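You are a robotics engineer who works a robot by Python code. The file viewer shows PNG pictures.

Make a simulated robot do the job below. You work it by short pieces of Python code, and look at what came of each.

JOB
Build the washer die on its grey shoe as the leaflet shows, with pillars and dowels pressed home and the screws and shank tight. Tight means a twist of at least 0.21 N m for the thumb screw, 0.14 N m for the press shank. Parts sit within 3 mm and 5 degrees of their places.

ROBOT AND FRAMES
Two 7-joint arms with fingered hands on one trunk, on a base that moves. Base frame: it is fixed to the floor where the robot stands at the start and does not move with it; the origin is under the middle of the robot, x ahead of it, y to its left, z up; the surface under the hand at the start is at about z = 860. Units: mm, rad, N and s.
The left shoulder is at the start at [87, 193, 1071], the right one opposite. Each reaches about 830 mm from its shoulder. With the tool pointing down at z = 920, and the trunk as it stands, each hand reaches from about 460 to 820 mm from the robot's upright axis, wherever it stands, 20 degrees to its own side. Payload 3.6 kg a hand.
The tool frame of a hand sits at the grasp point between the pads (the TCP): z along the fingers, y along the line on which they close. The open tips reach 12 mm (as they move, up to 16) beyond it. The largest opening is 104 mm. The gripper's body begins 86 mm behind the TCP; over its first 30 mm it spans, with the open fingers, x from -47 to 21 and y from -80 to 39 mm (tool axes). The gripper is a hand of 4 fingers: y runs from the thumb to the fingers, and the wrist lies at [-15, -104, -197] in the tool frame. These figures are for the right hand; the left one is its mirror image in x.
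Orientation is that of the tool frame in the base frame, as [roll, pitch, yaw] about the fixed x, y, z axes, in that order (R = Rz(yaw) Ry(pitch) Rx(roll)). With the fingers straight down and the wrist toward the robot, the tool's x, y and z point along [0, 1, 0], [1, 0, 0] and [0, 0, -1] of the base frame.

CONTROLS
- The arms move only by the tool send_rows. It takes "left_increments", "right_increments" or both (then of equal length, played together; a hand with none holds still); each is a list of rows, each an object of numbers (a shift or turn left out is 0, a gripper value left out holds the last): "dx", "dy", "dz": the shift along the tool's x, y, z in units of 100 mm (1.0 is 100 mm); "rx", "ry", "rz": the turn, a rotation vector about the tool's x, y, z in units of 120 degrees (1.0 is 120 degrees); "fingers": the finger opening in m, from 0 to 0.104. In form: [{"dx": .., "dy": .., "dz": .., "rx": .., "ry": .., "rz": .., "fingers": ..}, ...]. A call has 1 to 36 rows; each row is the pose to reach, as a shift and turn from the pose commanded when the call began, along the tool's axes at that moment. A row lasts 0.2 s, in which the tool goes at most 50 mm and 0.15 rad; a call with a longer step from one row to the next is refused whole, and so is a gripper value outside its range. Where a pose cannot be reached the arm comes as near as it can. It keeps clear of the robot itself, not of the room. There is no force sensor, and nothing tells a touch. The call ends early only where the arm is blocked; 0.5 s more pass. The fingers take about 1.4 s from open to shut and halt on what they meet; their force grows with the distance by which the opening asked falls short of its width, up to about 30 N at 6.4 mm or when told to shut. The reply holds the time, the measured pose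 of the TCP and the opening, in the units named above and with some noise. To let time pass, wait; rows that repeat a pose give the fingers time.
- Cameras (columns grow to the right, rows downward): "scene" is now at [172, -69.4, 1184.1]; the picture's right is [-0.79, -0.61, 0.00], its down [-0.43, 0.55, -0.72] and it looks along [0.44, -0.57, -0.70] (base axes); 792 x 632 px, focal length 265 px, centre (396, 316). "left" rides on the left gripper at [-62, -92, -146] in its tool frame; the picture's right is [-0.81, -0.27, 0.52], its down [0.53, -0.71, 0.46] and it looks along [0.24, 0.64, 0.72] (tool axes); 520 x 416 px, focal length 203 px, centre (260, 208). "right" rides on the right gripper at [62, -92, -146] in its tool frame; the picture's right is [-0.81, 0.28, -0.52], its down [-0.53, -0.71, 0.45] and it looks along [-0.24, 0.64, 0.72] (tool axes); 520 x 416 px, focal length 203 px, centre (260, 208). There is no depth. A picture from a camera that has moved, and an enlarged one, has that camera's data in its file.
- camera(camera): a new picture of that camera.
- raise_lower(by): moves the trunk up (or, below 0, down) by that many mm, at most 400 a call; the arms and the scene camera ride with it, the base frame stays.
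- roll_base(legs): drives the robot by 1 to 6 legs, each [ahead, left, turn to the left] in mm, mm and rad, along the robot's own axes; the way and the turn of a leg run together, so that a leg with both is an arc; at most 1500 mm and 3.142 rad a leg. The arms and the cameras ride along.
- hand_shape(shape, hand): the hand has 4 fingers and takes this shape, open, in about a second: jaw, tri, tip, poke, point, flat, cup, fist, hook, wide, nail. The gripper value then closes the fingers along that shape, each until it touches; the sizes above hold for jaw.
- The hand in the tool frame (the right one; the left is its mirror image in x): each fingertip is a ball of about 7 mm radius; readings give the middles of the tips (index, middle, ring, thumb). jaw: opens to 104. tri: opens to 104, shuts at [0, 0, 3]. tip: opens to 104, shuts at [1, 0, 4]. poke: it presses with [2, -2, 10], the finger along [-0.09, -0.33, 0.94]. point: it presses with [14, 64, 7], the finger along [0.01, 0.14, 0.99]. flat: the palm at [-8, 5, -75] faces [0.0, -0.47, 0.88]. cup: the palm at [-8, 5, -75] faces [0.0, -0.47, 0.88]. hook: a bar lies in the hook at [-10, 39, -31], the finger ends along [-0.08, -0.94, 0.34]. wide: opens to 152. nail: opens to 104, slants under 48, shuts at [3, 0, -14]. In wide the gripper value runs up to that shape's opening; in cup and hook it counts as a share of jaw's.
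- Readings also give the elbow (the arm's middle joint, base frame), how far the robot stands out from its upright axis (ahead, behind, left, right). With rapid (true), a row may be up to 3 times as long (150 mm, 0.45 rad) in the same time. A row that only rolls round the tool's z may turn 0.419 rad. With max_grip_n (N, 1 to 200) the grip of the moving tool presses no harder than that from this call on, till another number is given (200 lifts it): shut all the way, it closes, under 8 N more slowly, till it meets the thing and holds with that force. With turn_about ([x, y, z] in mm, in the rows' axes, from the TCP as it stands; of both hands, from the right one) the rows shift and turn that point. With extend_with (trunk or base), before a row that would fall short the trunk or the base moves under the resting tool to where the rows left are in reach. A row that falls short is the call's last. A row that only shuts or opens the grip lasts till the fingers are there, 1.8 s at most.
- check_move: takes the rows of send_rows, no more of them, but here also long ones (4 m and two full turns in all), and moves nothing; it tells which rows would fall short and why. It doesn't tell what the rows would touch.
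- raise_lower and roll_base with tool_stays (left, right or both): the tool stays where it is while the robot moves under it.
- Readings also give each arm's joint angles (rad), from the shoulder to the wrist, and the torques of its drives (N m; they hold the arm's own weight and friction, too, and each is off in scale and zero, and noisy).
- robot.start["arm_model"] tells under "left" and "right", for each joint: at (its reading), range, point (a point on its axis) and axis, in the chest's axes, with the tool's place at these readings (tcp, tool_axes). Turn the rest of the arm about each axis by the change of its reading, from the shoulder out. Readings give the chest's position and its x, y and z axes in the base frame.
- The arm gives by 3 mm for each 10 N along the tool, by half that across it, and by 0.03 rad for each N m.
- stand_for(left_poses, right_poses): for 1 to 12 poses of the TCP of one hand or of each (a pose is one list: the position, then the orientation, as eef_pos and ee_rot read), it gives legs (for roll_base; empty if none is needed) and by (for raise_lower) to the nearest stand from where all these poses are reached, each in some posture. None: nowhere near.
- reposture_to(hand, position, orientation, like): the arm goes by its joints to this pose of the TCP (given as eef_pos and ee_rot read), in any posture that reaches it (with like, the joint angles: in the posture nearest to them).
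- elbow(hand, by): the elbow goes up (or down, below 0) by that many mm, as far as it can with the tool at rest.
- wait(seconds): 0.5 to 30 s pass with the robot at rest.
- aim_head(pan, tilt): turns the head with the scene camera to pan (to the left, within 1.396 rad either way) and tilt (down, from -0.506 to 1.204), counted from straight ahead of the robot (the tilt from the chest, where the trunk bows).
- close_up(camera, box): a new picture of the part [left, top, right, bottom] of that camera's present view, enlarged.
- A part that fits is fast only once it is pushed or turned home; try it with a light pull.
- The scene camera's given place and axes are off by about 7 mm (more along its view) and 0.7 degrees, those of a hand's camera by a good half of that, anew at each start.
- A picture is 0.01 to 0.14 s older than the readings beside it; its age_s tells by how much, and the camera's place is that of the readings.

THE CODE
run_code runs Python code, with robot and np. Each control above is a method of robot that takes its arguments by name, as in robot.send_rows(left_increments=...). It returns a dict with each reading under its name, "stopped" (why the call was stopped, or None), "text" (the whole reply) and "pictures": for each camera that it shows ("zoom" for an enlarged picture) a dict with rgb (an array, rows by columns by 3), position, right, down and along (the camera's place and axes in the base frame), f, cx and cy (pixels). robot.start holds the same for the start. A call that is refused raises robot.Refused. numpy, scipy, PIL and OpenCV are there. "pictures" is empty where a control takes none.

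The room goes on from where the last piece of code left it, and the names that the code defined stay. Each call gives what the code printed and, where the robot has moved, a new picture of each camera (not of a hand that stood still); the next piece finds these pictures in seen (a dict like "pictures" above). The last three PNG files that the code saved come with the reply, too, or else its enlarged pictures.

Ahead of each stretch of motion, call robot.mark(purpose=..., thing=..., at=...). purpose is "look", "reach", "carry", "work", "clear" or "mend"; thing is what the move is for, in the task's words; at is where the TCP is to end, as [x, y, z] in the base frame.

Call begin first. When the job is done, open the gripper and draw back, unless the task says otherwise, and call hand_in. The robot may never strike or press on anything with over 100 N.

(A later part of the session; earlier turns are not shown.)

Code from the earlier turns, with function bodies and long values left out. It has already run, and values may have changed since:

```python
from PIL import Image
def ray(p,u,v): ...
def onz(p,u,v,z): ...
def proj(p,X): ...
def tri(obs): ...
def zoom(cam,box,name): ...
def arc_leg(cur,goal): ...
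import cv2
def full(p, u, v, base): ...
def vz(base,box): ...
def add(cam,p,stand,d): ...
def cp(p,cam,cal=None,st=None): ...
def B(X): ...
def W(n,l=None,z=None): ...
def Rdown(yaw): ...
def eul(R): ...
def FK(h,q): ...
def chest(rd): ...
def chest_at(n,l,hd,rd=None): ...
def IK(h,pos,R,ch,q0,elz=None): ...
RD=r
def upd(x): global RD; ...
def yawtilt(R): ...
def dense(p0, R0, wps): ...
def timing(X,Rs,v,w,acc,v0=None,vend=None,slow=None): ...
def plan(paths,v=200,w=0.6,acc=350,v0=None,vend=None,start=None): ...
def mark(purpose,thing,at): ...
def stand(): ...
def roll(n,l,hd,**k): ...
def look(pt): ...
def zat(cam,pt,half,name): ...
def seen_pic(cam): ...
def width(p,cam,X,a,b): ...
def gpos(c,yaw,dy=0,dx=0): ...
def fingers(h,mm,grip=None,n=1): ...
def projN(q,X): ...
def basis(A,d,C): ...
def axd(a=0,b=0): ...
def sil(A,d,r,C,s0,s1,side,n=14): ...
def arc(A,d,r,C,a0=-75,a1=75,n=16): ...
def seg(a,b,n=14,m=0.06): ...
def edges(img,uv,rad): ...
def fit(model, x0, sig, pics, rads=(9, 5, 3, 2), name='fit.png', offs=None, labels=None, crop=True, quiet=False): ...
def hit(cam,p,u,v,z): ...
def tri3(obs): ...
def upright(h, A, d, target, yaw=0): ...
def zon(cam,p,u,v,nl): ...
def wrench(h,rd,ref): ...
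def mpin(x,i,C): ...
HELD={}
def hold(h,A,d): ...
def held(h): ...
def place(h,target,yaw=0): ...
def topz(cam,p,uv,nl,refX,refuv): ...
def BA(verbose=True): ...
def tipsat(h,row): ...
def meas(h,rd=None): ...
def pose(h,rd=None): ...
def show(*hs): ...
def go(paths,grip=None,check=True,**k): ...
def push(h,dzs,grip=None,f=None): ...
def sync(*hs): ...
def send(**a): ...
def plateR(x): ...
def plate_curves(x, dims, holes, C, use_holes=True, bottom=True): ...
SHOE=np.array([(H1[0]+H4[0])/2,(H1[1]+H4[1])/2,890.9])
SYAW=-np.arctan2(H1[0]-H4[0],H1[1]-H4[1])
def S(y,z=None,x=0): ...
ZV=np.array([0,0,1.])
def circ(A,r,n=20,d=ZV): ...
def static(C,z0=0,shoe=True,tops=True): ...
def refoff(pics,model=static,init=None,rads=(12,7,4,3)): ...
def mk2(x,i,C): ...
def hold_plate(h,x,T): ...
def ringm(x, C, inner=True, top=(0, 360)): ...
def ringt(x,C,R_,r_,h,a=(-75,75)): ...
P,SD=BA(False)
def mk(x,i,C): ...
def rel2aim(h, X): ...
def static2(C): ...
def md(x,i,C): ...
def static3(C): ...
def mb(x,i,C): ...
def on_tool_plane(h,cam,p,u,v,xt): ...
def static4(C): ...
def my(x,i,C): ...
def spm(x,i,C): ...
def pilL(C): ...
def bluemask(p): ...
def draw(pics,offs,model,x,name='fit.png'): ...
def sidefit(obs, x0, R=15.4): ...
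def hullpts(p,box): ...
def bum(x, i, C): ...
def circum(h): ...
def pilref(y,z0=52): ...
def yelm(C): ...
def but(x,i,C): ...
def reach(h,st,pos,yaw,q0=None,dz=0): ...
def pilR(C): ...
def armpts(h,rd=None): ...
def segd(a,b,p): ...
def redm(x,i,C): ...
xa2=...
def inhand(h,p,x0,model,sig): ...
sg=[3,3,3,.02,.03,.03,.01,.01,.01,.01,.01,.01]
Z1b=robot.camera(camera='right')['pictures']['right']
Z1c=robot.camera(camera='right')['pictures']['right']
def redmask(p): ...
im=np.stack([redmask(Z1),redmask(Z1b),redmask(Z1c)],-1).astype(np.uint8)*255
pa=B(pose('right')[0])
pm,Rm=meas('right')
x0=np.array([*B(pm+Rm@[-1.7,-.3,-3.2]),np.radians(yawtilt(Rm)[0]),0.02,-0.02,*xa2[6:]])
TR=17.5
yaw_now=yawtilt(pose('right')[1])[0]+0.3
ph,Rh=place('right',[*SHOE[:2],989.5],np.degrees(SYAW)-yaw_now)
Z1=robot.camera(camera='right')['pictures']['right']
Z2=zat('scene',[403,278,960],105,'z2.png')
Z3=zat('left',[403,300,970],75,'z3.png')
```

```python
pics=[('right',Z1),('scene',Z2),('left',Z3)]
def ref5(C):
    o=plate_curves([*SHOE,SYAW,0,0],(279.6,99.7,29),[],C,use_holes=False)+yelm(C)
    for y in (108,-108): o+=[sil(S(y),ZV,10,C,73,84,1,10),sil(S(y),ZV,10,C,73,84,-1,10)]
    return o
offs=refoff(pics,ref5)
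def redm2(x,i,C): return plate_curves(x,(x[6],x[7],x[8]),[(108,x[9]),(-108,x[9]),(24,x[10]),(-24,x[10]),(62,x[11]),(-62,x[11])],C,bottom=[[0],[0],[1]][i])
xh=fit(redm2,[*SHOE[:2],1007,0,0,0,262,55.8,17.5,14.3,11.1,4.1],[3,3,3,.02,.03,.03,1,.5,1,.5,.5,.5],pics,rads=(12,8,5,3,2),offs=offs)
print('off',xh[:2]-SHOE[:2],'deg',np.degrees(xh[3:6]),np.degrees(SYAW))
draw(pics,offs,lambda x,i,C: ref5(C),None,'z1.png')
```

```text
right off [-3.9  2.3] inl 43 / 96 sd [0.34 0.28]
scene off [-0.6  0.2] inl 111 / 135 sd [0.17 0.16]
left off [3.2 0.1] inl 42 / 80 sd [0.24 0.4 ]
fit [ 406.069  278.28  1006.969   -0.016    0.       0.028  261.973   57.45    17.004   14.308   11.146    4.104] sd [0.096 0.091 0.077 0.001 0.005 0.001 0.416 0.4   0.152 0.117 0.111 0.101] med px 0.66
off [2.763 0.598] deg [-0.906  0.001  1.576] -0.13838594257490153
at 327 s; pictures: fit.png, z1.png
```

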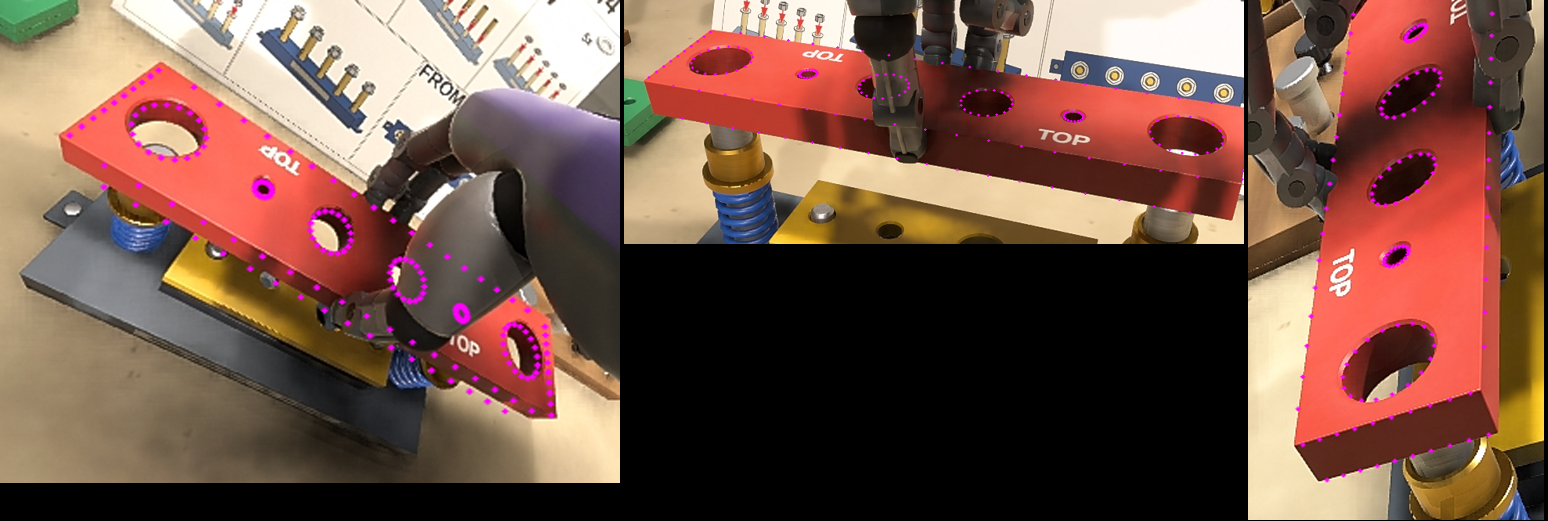

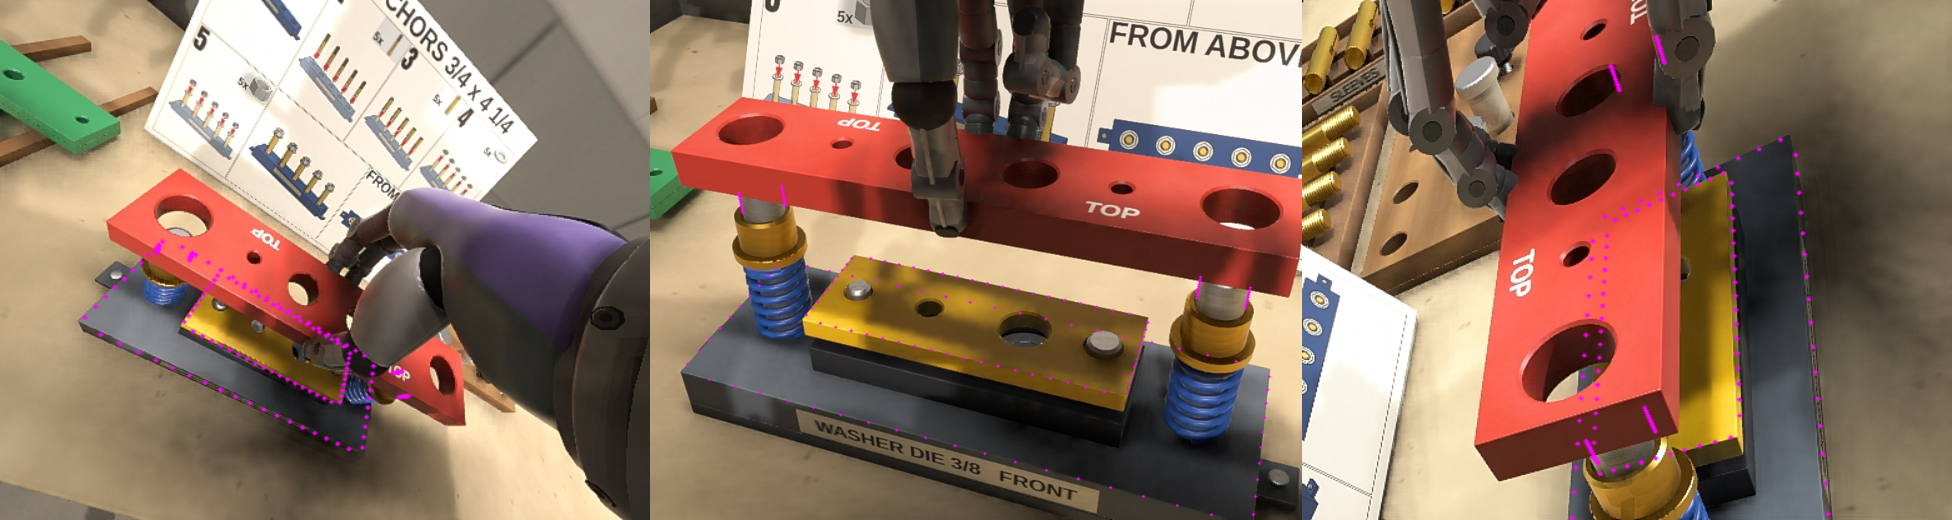

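```python
def ref6(C):
    f=lambda x,y,z: S(y,z,x)
    return [seg(f(-49.85,139.8,890.9),f(-49.85,-139.8,890.9),24),seg(f(-49.85,139.8,861.5),f(-49.85,-139.8,861.5),24),seg(f(-49.85,139.8,890.9),f(10,139.8,890.9),12),seg(f(-49.85,-139.8,890.9),f(0,-139.8,890.9),12),seg(f(-27.6,77.9,925),f(-27.6,-20,925),16),seg(f(-27.6,77.9,925),f(5,77.9,925),8)]
offs[0]=refoff([pics[0]],ref6,rads=(3,2,2))[0]
def ref7(C):
    f=lambda x,y,z: S(y,z,x)
    return [seg(f(-49.85,100,890.9),f(-49.85,-139.8,890.9),24),seg(f(-49.85,-139.8,890.9),f(-15,-139.8,890.9),12),seg(f(-27.6,77.9,925),f(-27.6,-77.9,925),20),seg(f(-27.6,77.9,925),f(-12,77.9,925),8),seg(f(-27.6,-77.9,925),f(-8,-77.9,925),8),sil(S(108),ZV,10,C,73,80,1,8),sil(S(108),ZV,10,C,73,80,-1,8)]
offs[2]=refoff([pics[2]],ref7,init=[offs[2]],rads=(5,3,2))[0]
for sel in ([0],[1,2],[0,1,2]):
    xh=fit(lambda x,i,C: redm2(x,sel[i],C),[405.5,278.2,1007,-0.01,0,0.025,262,55.8,17.3,14.3,11.1,4.1],[3,3,3,.02,.03,.03,.3,.2,.3,.2,.2,.2],[pics[i] for i in sel],rads=(7,5,3,2),offs=[offs[i] for i in sel],quiet=True)
    print(sel,'off',np.round(xh[:3]-[*SHOE[:2],0],1),'deg',np.round(np.degrees(xh[3:6]),2))
```

```text
right off [-3.2 -0.1] inl 66 / 88 sd [0.3  0.19]
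left off [ 3.8 -0.8] inl 62 / 72 sd [0.23 0.3 ]
[0] off [   1.1    1.2 1009.2] deg [-0.75 -0.81  1.82]
[1, 2] off [   3.1    0.7 1006.7] deg [-0.86 -0.54  1.52]
[0, 1, 2] off [   2.9    0.8 1006.8] deg [-0.7 -0.1  1.5]
at 327 s; pictures: fit.png
```

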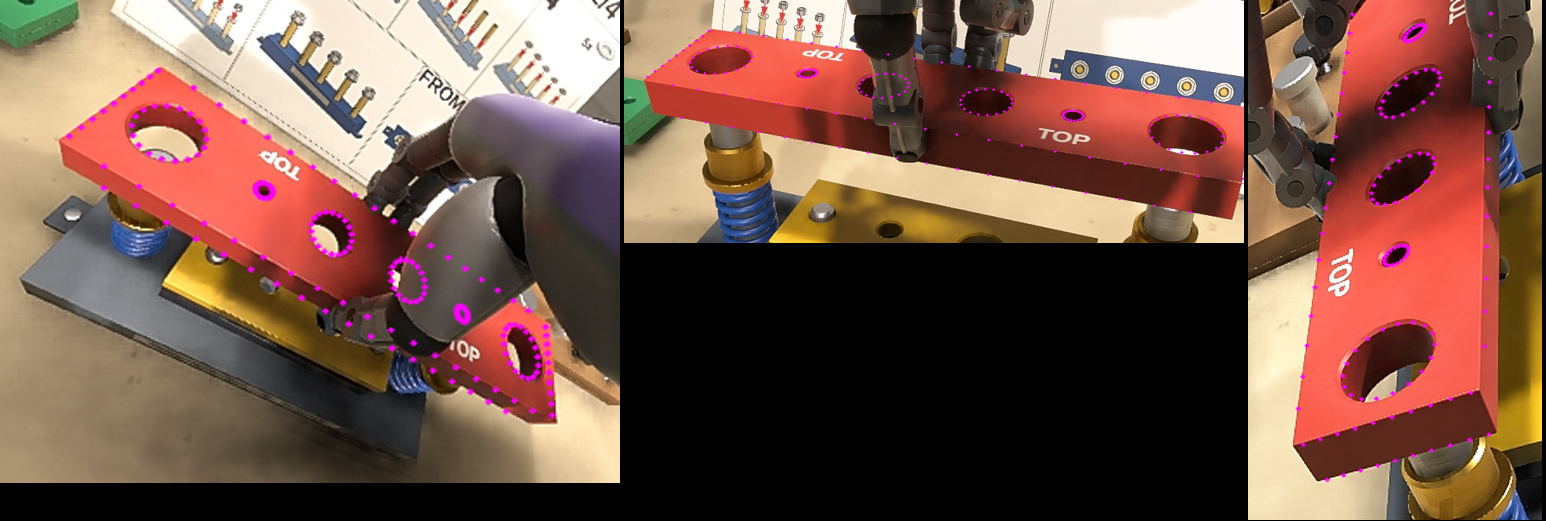

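```python
hold_plate('right',xh,17.3)
dy=np.degrees(SYAW-xh[3])
p1,R1=place('right',[*SHOE[:2],985.5],dy);p2,R2=place('right',[*SHOE[:2],967],dy)
go({'right':[(p1,R1,None,1),(p2,R2,None,0)]},v=30,w=0.08,acc=100)
Z1=robot.camera(camera='right')['pictures']['right'];Z2=zat('scene',[403,278,950],115,'z2.png');Z3=zat('left',[403,300,960],75,'z3.png')
pics=[('right',Z1),('scene',Z2),('left',Z3)]
def ref8(C):
    o=[]
    for y in (108,-108): o+=[sil(S(y),ZV,10,C,73,84,1,10),sil(S(y),ZV,10,C,73,84,-1,10)]
    return o
offs=[refoff([pics[0]],ref6,rads=(4,3,2))[0],refoff([pics[1]],lambda C: ref5(C)[:8])[0],refoff([pics[2]],lambda C: ref7(C)[:5],init=[offs[2]],rads=(6,4,3,2))[0]]
for sel in ([0],[1,2],[0,1,2]):
    xh=fit(lambda x,i,C: redm2(x,sel[i],C),[*SHOE[:2],984.3,SYAW,0,0,262,55.8,17.3,14.3,11.1,4.1],[3,3,3,.02,.03,.03,.3,.2,.3,.2,.2,.2],[pics[i] for i in sel],rads=(7,5,3,2),offs=[offs[i] for i in sel],quiet=True)
    print(sel,'off',np.round(xh[:3]-[*SHOE[:2],0],1),'deg',np.round(np.degrees(xh[3:6]),2))
```

```text
in tool [-0.5  2.1 14.2] [ 0.004  0.01  -1.   ]
right t 329.1 pos [400.5 279.7 980.5] yaw 0.1 lean [0.7 0. ] | meas-aim [-0.6  1.6 -0.7] [-0.2 -0.1  0. ] w 40.0 tri elbow [ 354.  -19. 1162.]
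   tips [[8.8, 29.1, 4.5], [-10.5, 30.1, 2.3], [-24.7, -3.9, -66.1], [-0.7, -28.4, 2.9]] q [2.498, 0.274, -1.536, 1.866, 1.264, -1.77, 1.796] tq [17.74, 1.69, 8.28, -3.21, -1.22, -0.19, 0.04]
right off [-1.4  0.4] inl 71 / 86 sd [0.57 0.31]
scene off [-0.4  0.2] inl 69 / 96 sd [0.26 0.2 ]
left off [ 3.9 -1.5] inl 47 / 60 sd [0.24 0.36]
[0] off [ -2.9  -0.4 986.5] deg [ 1.12 -0.83  0.34]
[1, 2] off [ -0.6  -0.6 983.7] deg [ 0.87 -0.51  0.13]
[0, 1, 2] off [ -1.1  -0.4 983.9] deg [1.05 0.47 0.14]
at 329 s; pictures: scene, right, z2.png, z3.png, fit.png
```

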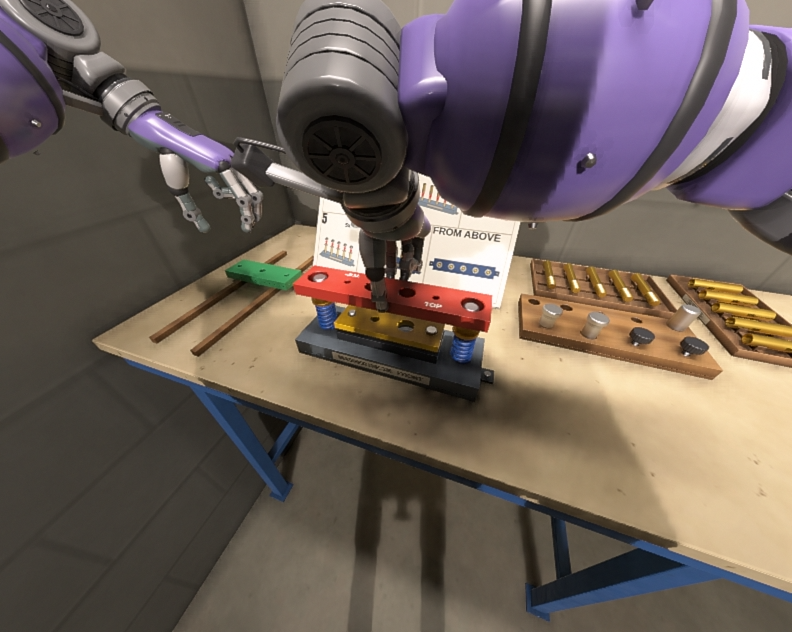

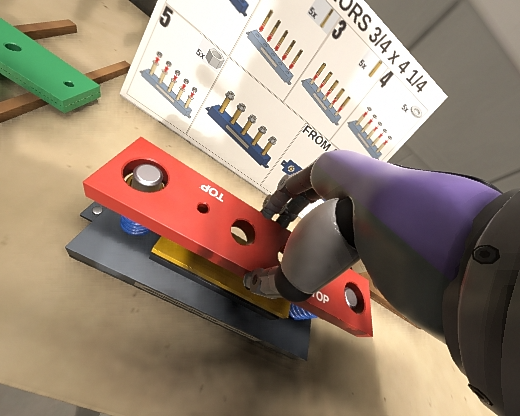

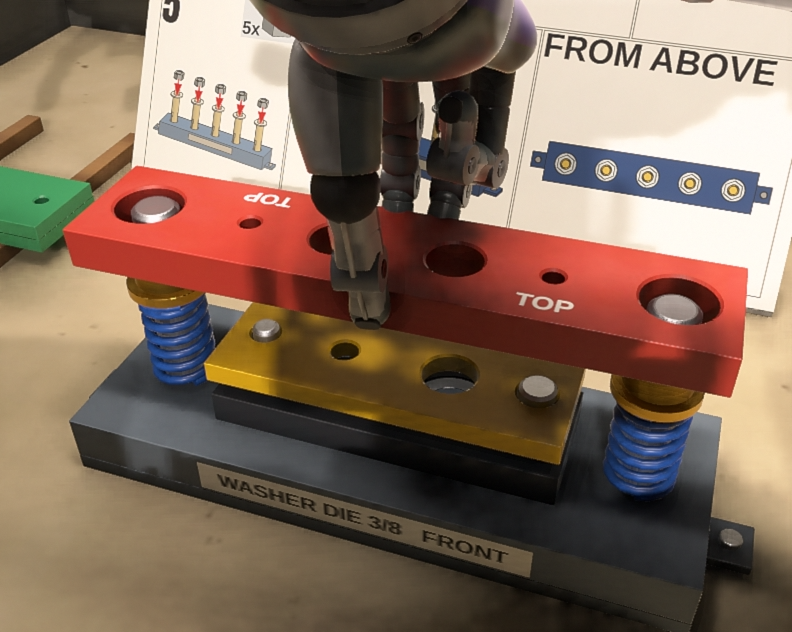

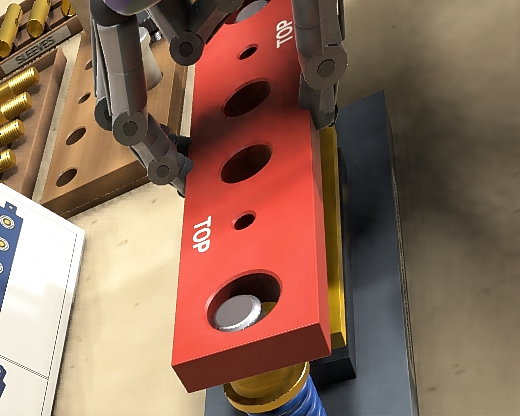

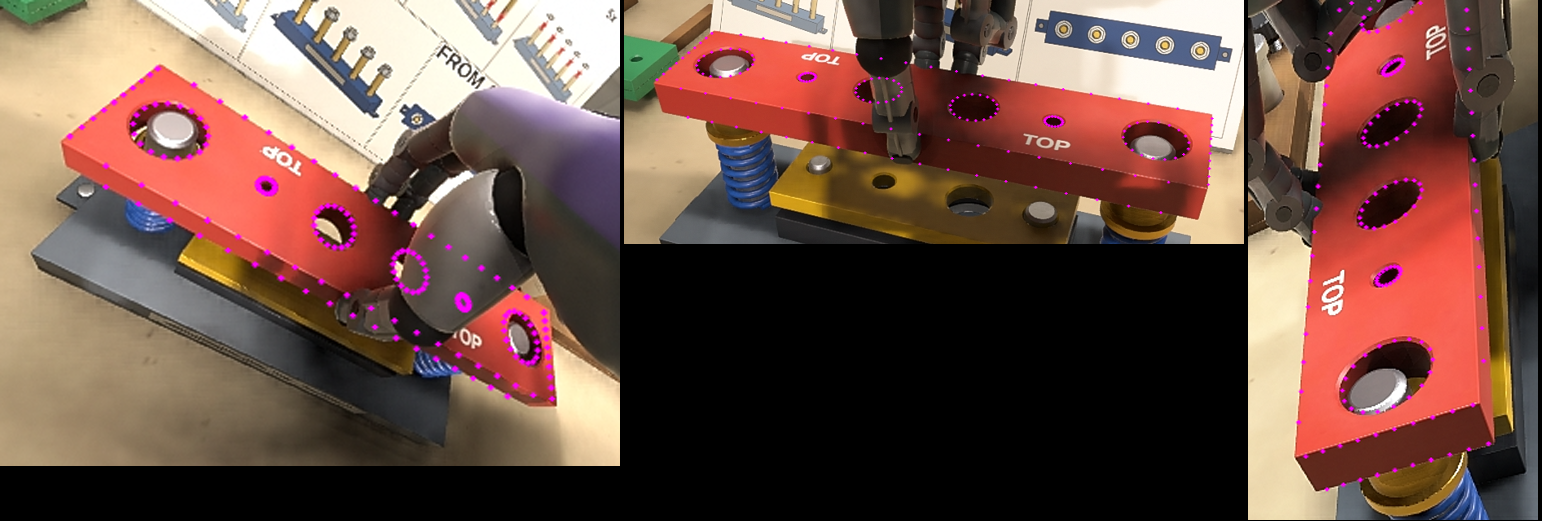

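```python
xh2=xh.copy();xh2[4]=0.0
hold_plate('right',xh2,17.3)
p1,R1=place('right',[*SHOE[:2],964.5],-0.7);p2,R2=place('right',[*SHOE[:2],945],-0.7)
RD0=RD
go({'right':[(p1,R1,None,0.5),(p2,R2,None,0)]},v=18,w=0.05,acc=80)
print(wrench('right',RD,RD0))
Z1=robot.camera(camera='right')['pictures']['right'];Z2=zat('scene',[403,278,940],115,'z2.png');Z3=zat('left',[403,320,950],60,'z3.png')
```

```text
in tool [-1.   1.  14.6] [ 0.007  0.01  -1.   ]
right t 332.0 pos [403.7 277.9 958.9] yaw -0.5 lean [0.4 0.5] | meas-aim [ 1.6 -0.6 -0.7] [0.1 0.1 0.1] w 40.3 tri elbow [ 359.  -20. 1150.]
   tips [[9.4, 30.0, 4.3], [-8.9, 30.0, 3.0], [-24.7, -3.9, -66.1], [0.1, -29.4, 3.2]] q [2.457, 0.279, -1.569, 1.887, 1.225, -1.747, 1.833] tq [17.89, 0.94, 8.24, -2.51, -1.3, -0.29, 0.13]
(array([-2.5, -0.2, -0.6]), array([ 0.03, -0.63, -0.14]))
at 332 s; pictures: scene, right, z2.png, z3.png
```

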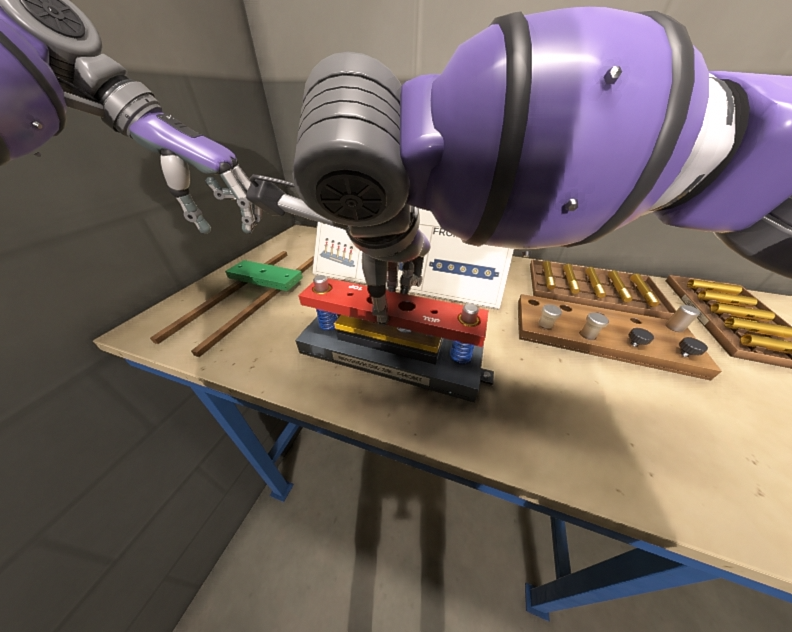

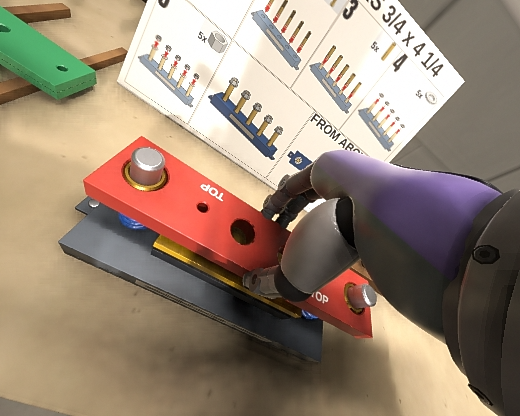

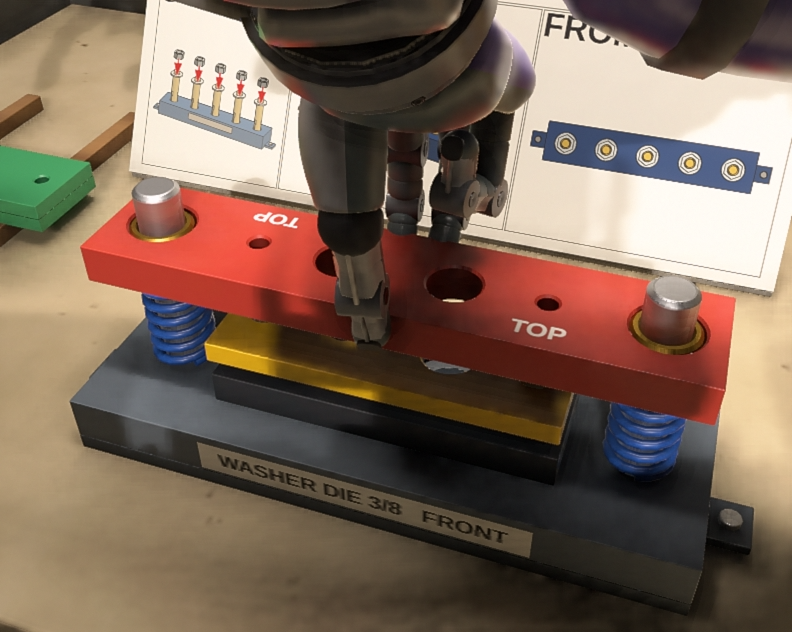

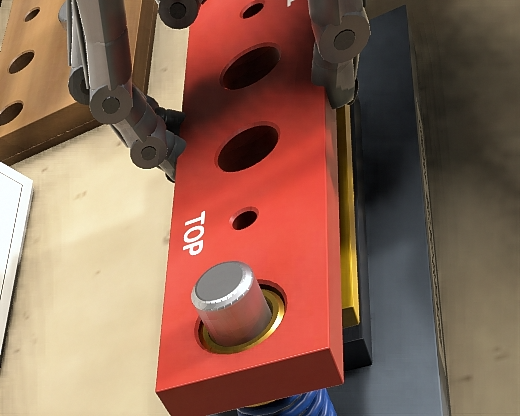

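```python
push('right',[-1.2])
pa=B(pose('right')[0])
pun1=B(P['pun1']);pun2=B(P['pun2']);print(pun1,pun2)
mark('clear','red plate on the bushes',[pa[0],pa[1],1010])
fingers('right',72)
mark('reach','stepped punch',[*pun1[:2],922])
go({'right':[([*pa[:2],1022],0,72,25),([pun1[0],pun1[1]+10,1000],20,50,50),([*pun1[:2],948],20,48,0)]},v=220)
Zs=zat('scene',[403,278,950],115,'z3.png')
Z1=zat('right',pun1-[0,0,15],70,'z1.png');Z2=zat('scene',(pun1+pun2)/2-[0,0,15],50,'z2.png')
```

```text
asked -1.2 went [-0.3  0.1 -0.5]
right t 332.2 pos [403.4 278.  958.4] yaw -0.5 lean [0.6 0.5] | meas-aim [ 1.3 -0.6  0. ] [0.1 0.  0.1] w 40.2 tri elbow [ 359.  -20. 1150.]
   tips [[9.4, 30.0, 4.3], [-8.9, 30.0, 3.0], [-24.7, -3.9, -66.1], [0.7, -28.4, 2.4]] q [2.457, 0.279, -1.571, 1.888, 1.222, -1.745, 1.834] tq [16.02, 1.54, 7.27, -2.19, -0.85, -0.08, 0.08]
[527.646  42.441 919.703] [526.771 -23.408 920.113]
right t 333.7 pos [401.6 278.2 957.2] yaw -0.3 lean [0.5 0.5] | meas-aim [-0.6 -0.4 -1.2] [0.1 0.1 0.3] w 72.7 tri elbow [ 354.  -20. 1152.]
   tips [[9.3, 43.4, 3.8], [-8.7, 44.3, 4.0], [-25.0, -7.2, -55.7], [0.1, -45.3, 2.9]] q [2.454, 0.279, -1.571, 1.888, 1.22, -1.744, 1.836] tq [15.4, 0.83, 6.39, -2.2, -0.62, -0.15, 0.01]
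right t 336.3 pos [528.2  41.6 947.7] yaw 20.1 lean [0.1 0.3] | meas-aim [ 0.5 -0.8 -0.3] [ 0.3 -0.1  0.1] w 47.9 tri elbow [ 285. -254. 1098.]
   tips [[9.5, 31.4, 4.2], [-8.7, 30.8, 4.5], [-24.9, -7.3, -54.9], [-0.1, -31.9, 3.1]] q [2.337, 1.091, -1.508, 1.934, 1.258, -1.274, 0.812] tq [12.96, -0.84, 6.95, -0.86, -0.46, 0.46, 0.07]
at 336 s; pictures: scene, right, z3.png, z1.png, z2.png
```

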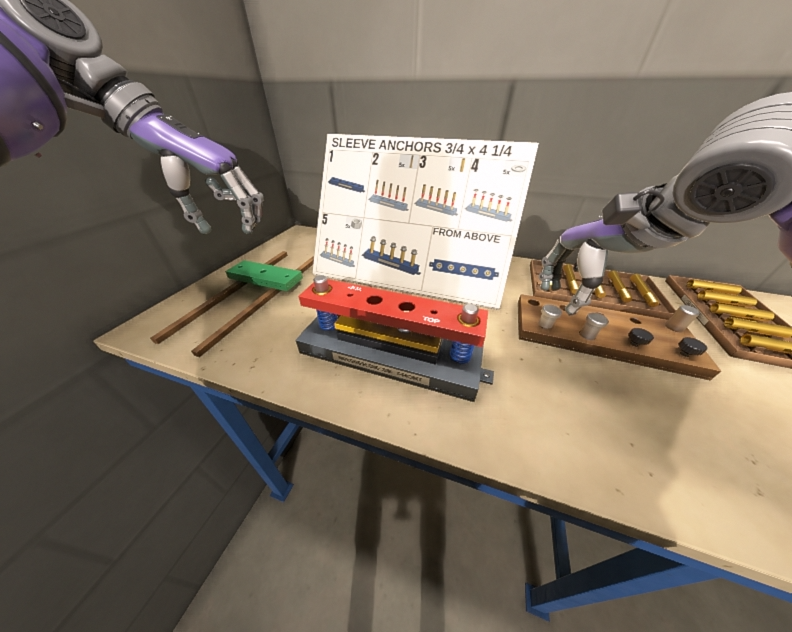

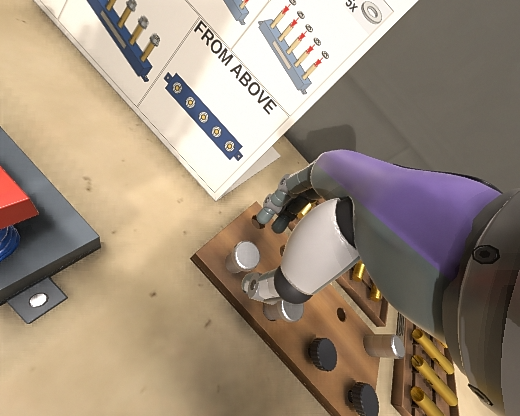

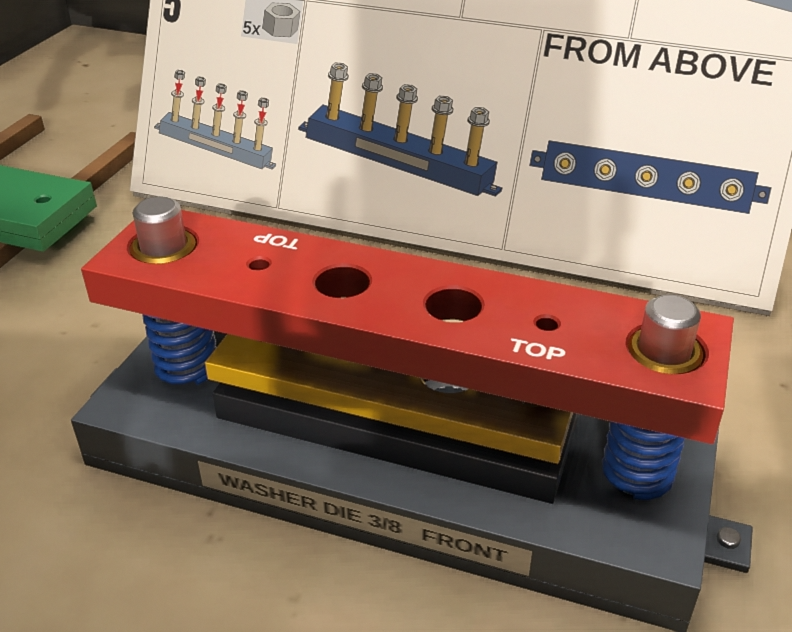

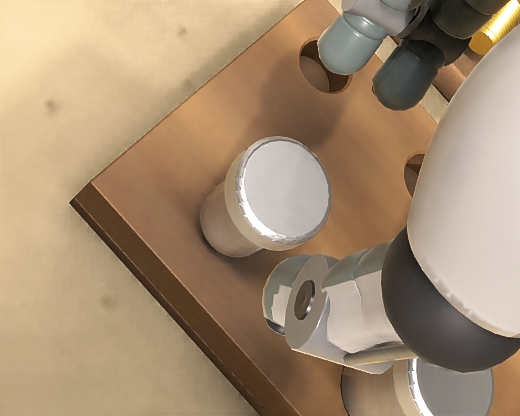

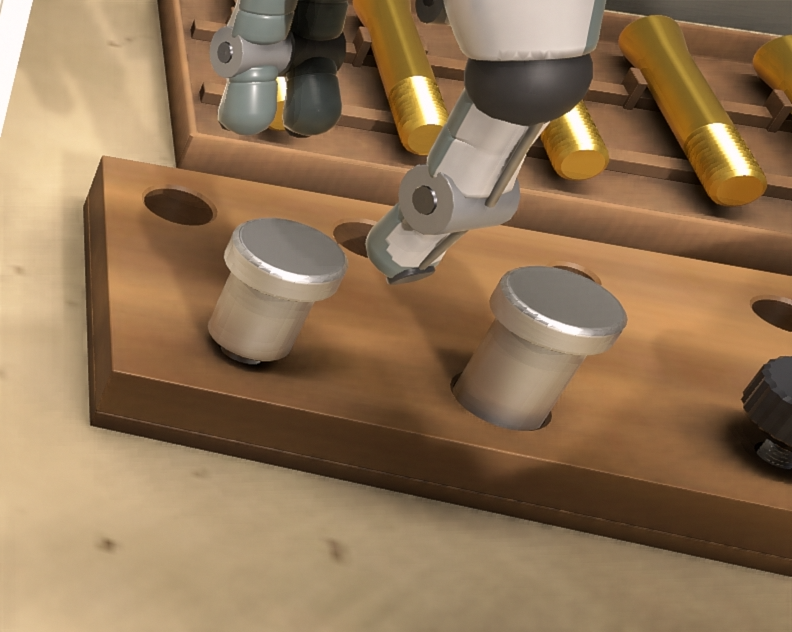

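```python
Zl=zat('left',[403,290,955],75,'z3.png')
pics=[('scene',Zs),('left',Zl)]
def ref9(C): return ref6(C)[:4]+[circ(S(108,980.5),8.2),circ(S(-108,980.5),8.2)]
offs=[refoff([pics[0]],ref9,rads=(5,3,2))[0],refoff([pics[1]],lambda C: ref7(C)[:2]+[circ(S(108,980.5),8.2),circ(S(-108,980.5),8.2)],init=[(3.5,-1)],rads=(6,4,3,2))[0]]
xR=fit(lambda x,i,C: redm2(x,i+1,C),[*SHOE[:2],961.5,SYAW,0,0,262,55.8,17.3,14.3,11.1,4.1],[3,3,3,.02,.03,.03,1,.5,1,.5,.5,.5],pics,rads=(7,5,3,2),offs=offs,name='z3.png')
print('off',np.round(xR[:3]-[*SHOE[:2],0],1),'deg',np.round(np.degrees(xR[3:6]),2))
def punm(x,i,C):
    # n,l,ztop,a,b,Rh,th,Rs,Ls
    A=np.array(x[:3]);d=axd(x[3],x[4])
    return [arc(A-d*0.8,d,x[5],C,95,265,20),arc(A-d*x[6],d,x[5],C,-80,80,16),sil(A,d,x[7],C,-x[8]+2,-x[6]-9,1,8),sil(A,d,x[7],C,-x[8]+2,-x[6]-9,-1,8),arc(A-d*x[8],d,x[7],C,-75,75,14)]
t=tri3([('right',Z1,287,189),('scene',Z2,289,248)])
xp=fit(punm,[*t,0,0,14,7,10.5,30],[2,2,2,.03,.03,1,2,1,4],[('right',Z1),('scene',Z2)],rads=(9,6,4,3,2))
```

```text
scene off [-0.8 -0.1] inl 100 / 110 sd [0.27 0.15]
left off [ 5.5 -2.2] inl 45 / 58 sd [0.29 0.31]
fit [404.279 277.161 961.519   0.002   0.067  -0.    262.617  61.956  16.188  14.78   11.006   3.959] sd [0.093 0.084 0.089 0.001 0.005 0.001 0.299 0.276 0.186 0.143 0.127 0.135] med px 0.49
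off [  1.   -0.5 961.5] deg [ 0.1   3.83 -0.01]
tri [528.5  42.3 919.4] [[0.6, 1.3], [-1.4, -0.6]]
fit [527.548  42.44  921.241   0.016   0.021  13.605   8.729  10.895  32.599] sd [0.234 0.13  0.207 0.013 0.007 0.106 0.421 0.072 0.189] med px 0.33
at 336 s; pictures: z3.png, fit.png
```

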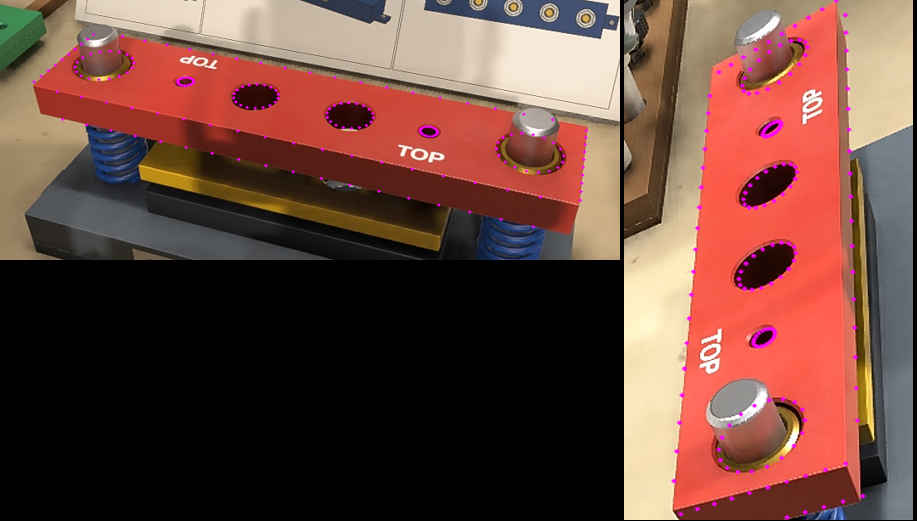

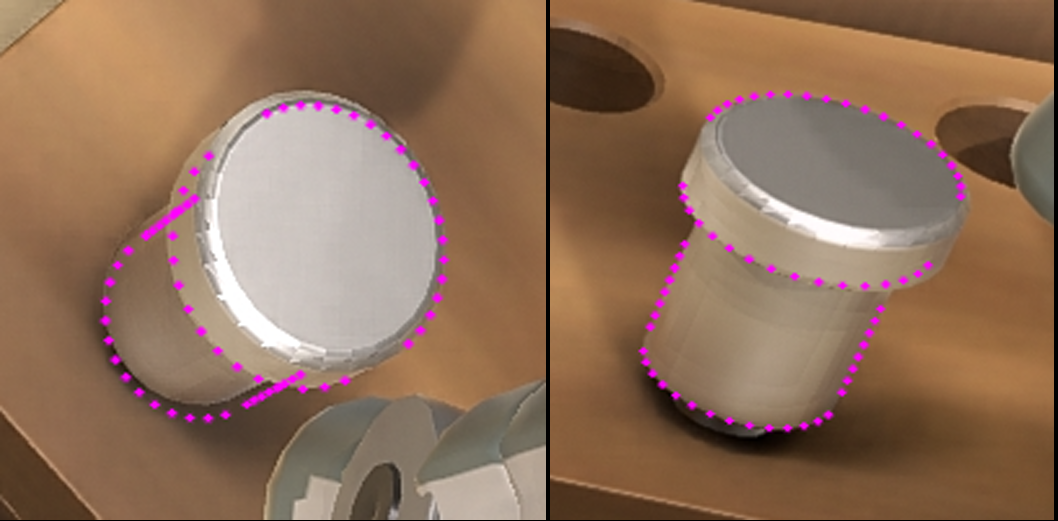

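```python
xR=fit(lambda x,i,C: redm2(x,i+1,C),[*SHOE[:2],961.5,SYAW,0,0,262,55.8,17.3,14.3,11.1,4.1],[3,3,3,.02,.001,.03,1,.01,1,.5,.5,.5],pics,rads=(7,5,3,2),offs=offs,name=None)
h_=hit('right',Z1,287,189,920);print(h_,rel2aim('right',h_))
g=gpos([528.0,42.6,918.7],20,dy=-1.2,dx=0)
mark('reach','stepped punch',g)
go({'right':[(g,20,44,0)]},v=80)
fingers('right',0,grip=9);print(circum('right'))
Z1=zat('right',pun1-[0,0,10],55,'z1.png');Z2=zat('scene',pun1-[0,0,10],30,'z2.png')
```

```text
fit [405.219 277.182 961.912   0.001  -0.058   0.002 262.58   55.8    18.635  14.501  11.242   4.14 ] sd [0.072 0.083 0.078 0.001 0.004 0.001 0.248 0.01  0.216 0.119 0.113 0.093] med px 0.40
[528.212  42.719 920.   ] [527.654  43.417 920.295]
right t 337.3 pos [529.4  42.3 918.8] yaw 20.1 lean [0.  0.1] | meas-aim [ 0.2 -0.7  0.1] [ 0.1 -0.   0.1] w 42.3 tri elbow [ 288. -253. 1082.]
   tips [[7.7, 27.7, 3.6], [-8.2, 29.5, 3.8], [-25.0, -7.2, -55.4], [0.2, -30.8, 2.7]] q [2.274, 1.098, -1.525, 1.946, 1.199, -1.223, 0.836] tq [12.91, -0.27, 7.13, -0.91, -0.47, 0.47, 0.05]
right t 338.8 pos [529.2  42.2 919.1] yaw 20.1 lean [0.  0.2] | meas-aim [ 0.  -0.8  0.4] [ 0.2 -0.   0.1] w 22.9 tri elbow [ 288. -253. 1081.]
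   tips [[8.6, 19.6, 4.4], [-8.1, 18.1, 3.9], [-24.6, -7.0, -56.6], [-0.1, -19.1, 3.3]] q [2.276, 1.098, -1.524, 1.946, 1.201, -1.223, 0.836] tq [13.14, -0.76, 7.06, -0.89, -0.45, 0.46, 0.05]
(array([1.873, 0.784]), np.float64(19.98205189174586))
at 339 s; pictures: scene, right, z1.png, z2.png
```

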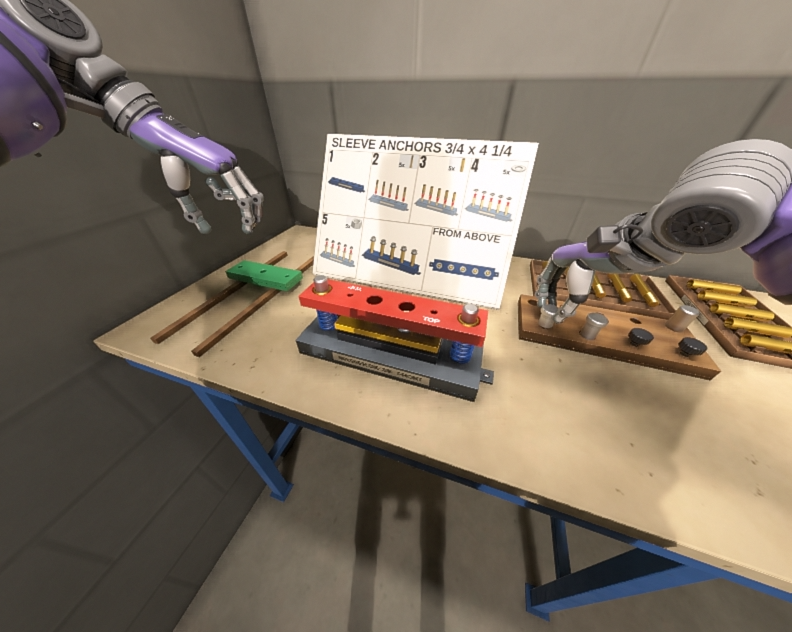

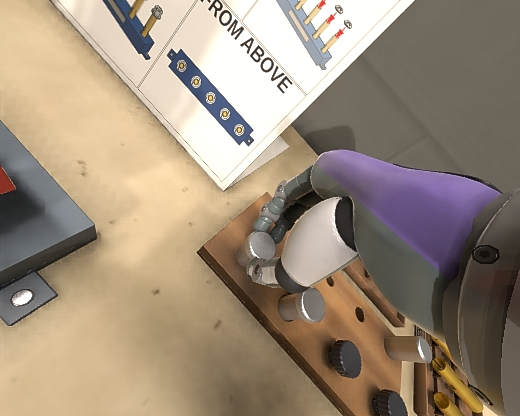

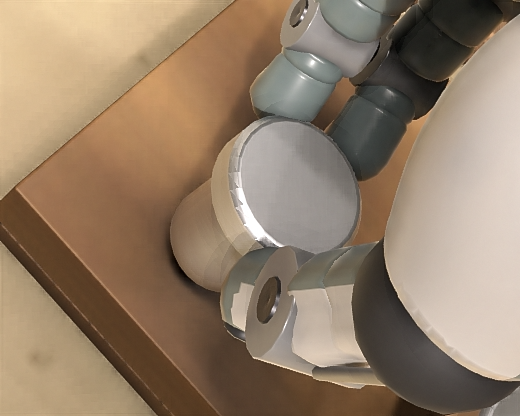

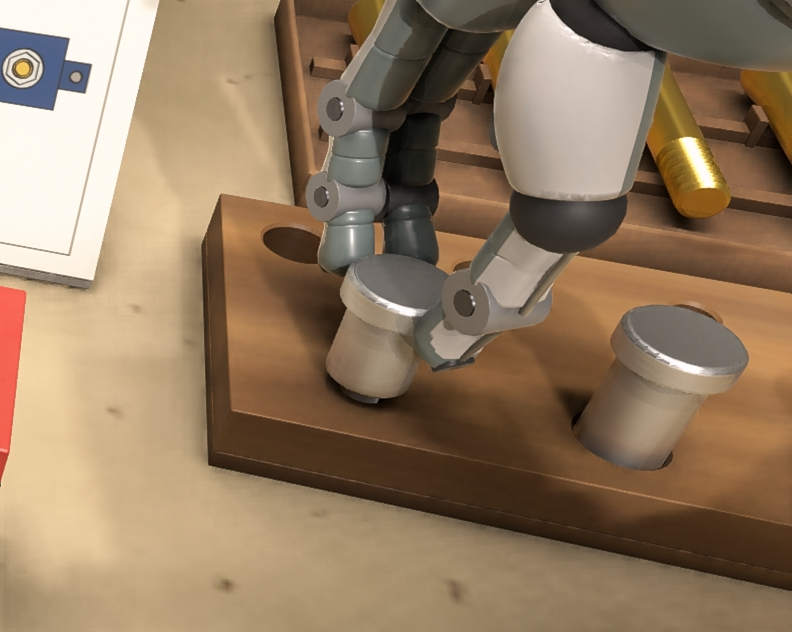

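```python
pa=B(pose('right')[0]);cc,_=circum('right')
g=gpos(S(24,1024),50,dy=0,dx=0.8)
mark('carry','stepped punch into the left hole of the red plate',g)
go({'right':[([*pa[:2],955],20,None,5),([pa[0]-5,pa[1]+10,1035],22,None,55),([*g[:2],1036],50,None,12),(g,50,None,0)]},v=200,v0=(25,55))
Z1=zat('right',S(24,985),75,'z1.png');Z2=zat('scene',S(24,985),45,'z2.png');Z3=zat('left',S(24,985),45,'z3.png')
```

```text
right t 342.1 pos [ 402.3  299.9 1023.5] yaw 50.0 lean [ 0.  -0.2] | meas-aim [-1.7 -1.3 -0.5] [-0.2 -0.   0. ] w 20.7 tri elbow [ 356.  -68. 1156.]
   tips [[8.6, 19.6, 4.4], [-9.0, 17.1, 4.3], [-25.3, -5.2, -66.1], [0.9, -18.4, 2.9]] q [2.48, 0.431, -1.421, 1.801, 1.436, -1.326, 0.833] tq [15.59, 0.94, 7.19, -2.21, -0.56, 0.63, 0.07]
at 342 s; pictures: scene, right, z1.png, z2.png, z3.png
```

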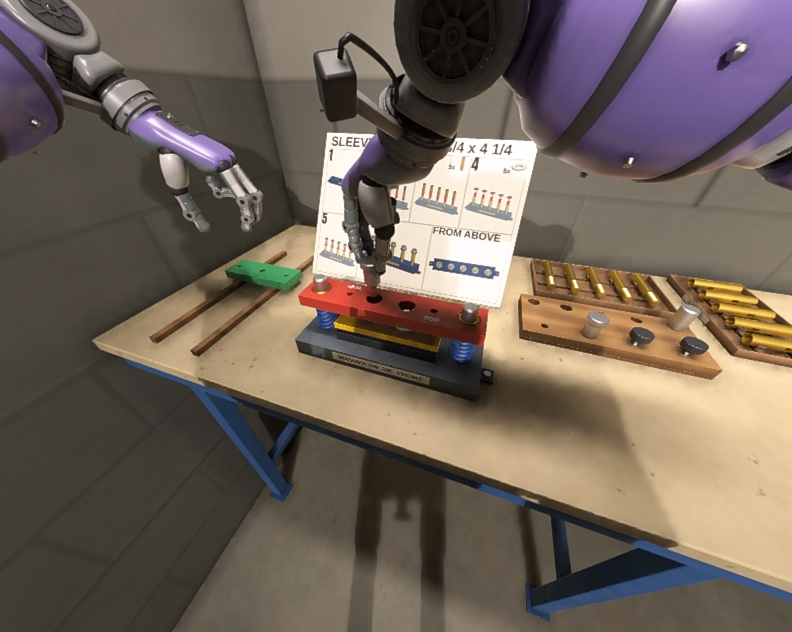

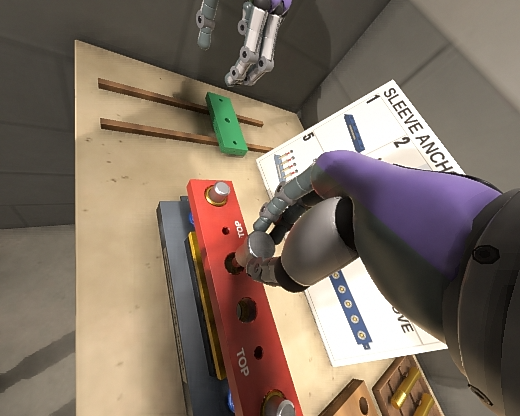

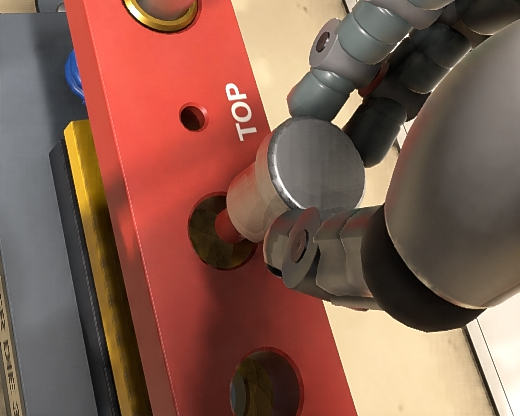

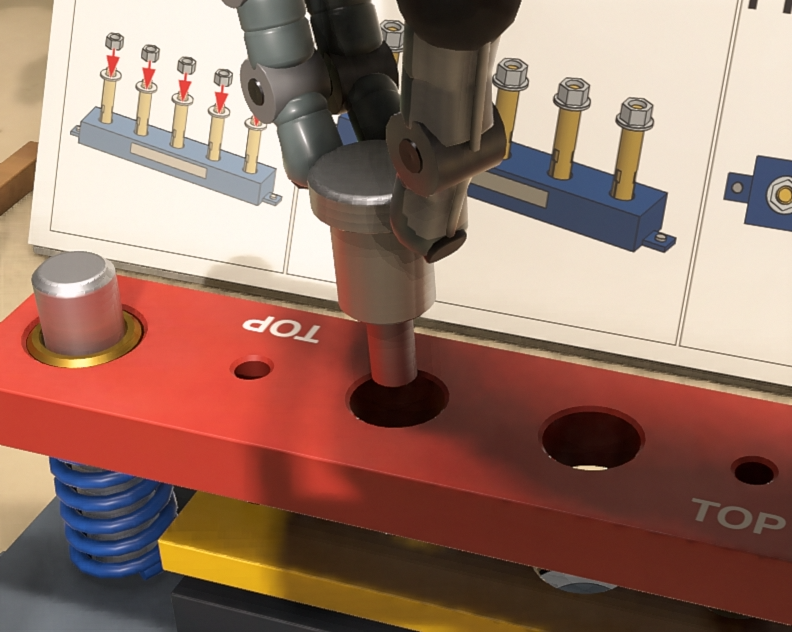

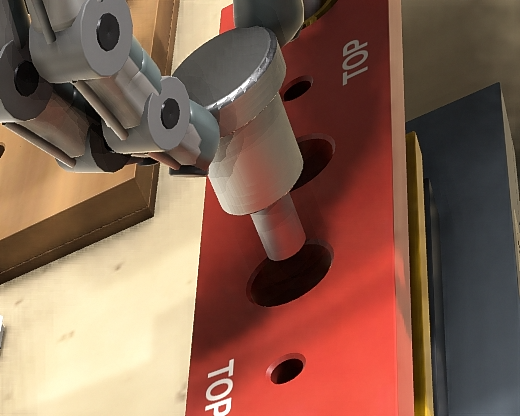

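```python
ZR=961.7
def redref(C,ys=((24,11.2),(-24,11.2),(62,4.1),(-62,4.1))):
    return [circ(S(y,ZR),r+1.0,24) for y,r in ys]+[seg(S(100,ZR,-27.8),S(-100,ZR,-27.8),24),seg(S(100,ZR,27.8),S(-100,ZR,27.8),24)]
pics=[('right',Z1),('scene',Z2),('left',Z3)]
offs=refoff(pics,redref,rads=(9,6,4,3))
draw(pics,offs,lambda x,i,C: redref(C),None,'z1.png')
def punm2(x,i,C):
    # n,l,ztop,a,b,Rs,Ls,Rt,Lt
    A=np.array(x[:3]);d=axd(x[3],x[4]);s0=[22,14,14][i]
    o=[arc(A-d*1.0,d,14,C,95,265,20),arc(A-d*8,d,14,C,-80,80,16),sil(A,d,x[5],C,-x[6]+2,-s0,1,10),sil(A,d,x[5],C,-x[6]+2,-s0,-1,10),arc(A-d*x[6],d,x[5],C,-75,75,14)]
    if i: o+=[sil(A,d,x[7],C,-x[8]+1,-x[6]-8,1,10),sil(A,d,x[7],C,-x[8]+1,-x[6]-8,-1,10),arc(A-d*x[8],d,x[7],C,-70,70,10)]
    return o
t=tri3([('right',Z1,320,170),('scene',Z2,367,171),('left',Z3,224,66)]);tb=tri3([('scene',Z2,394,375),('left',Z3,288,246)])
dd=(t-tb)/(t-tb)[2];print(dd)
xp=fit(punm2,[*t,dd[0],dd[1],10.9,32.6,5.3,np.linalg.norm(t-tb)],[2,2,2,.04,.04,.5,2,.5,2],pics,rads=(9,6,4,3,2),offs=offs)
d=axd(xp[3],xp[4]);print('shoulder',xp[:3]-d*xp[6],'tip',xp[:3]-d*xp[8],S(24))
```

```text
right off [-2.5  1.3] inl 47 / 87 sd [0.25 0.31]
scene off [ 0.1 -2.1] inl 94 / 129 sd [0.27 0.16]
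left off [ 0.9 -5.8] inl 87 / 113 sd [0.18 0.23]
tri [ 398.7  302.9 1023.5] [[-2.3, -3.0], [4.2, 0.0], [-0.2, -0.7]]
tri [400.5 301.  970.7] [[0.0, -0.0], [0.0, 0.0]]
[-0.035  0.035  1.   ]
fit [ 400.798  303.212 1022.871   -0.016    0.034   10.925   32.585    5.333   53.267] sd [0.092 0.082 0.099 0.002 0.002 0.051 0.132 0.041 0.138] med px 0.29
shoulder [401.333 302.088 990.31 ] tip [401.672 301.376 969.643] [403.364 301.682 890.9  ]
at 342 s; pictures: z1.png, fit.png
```

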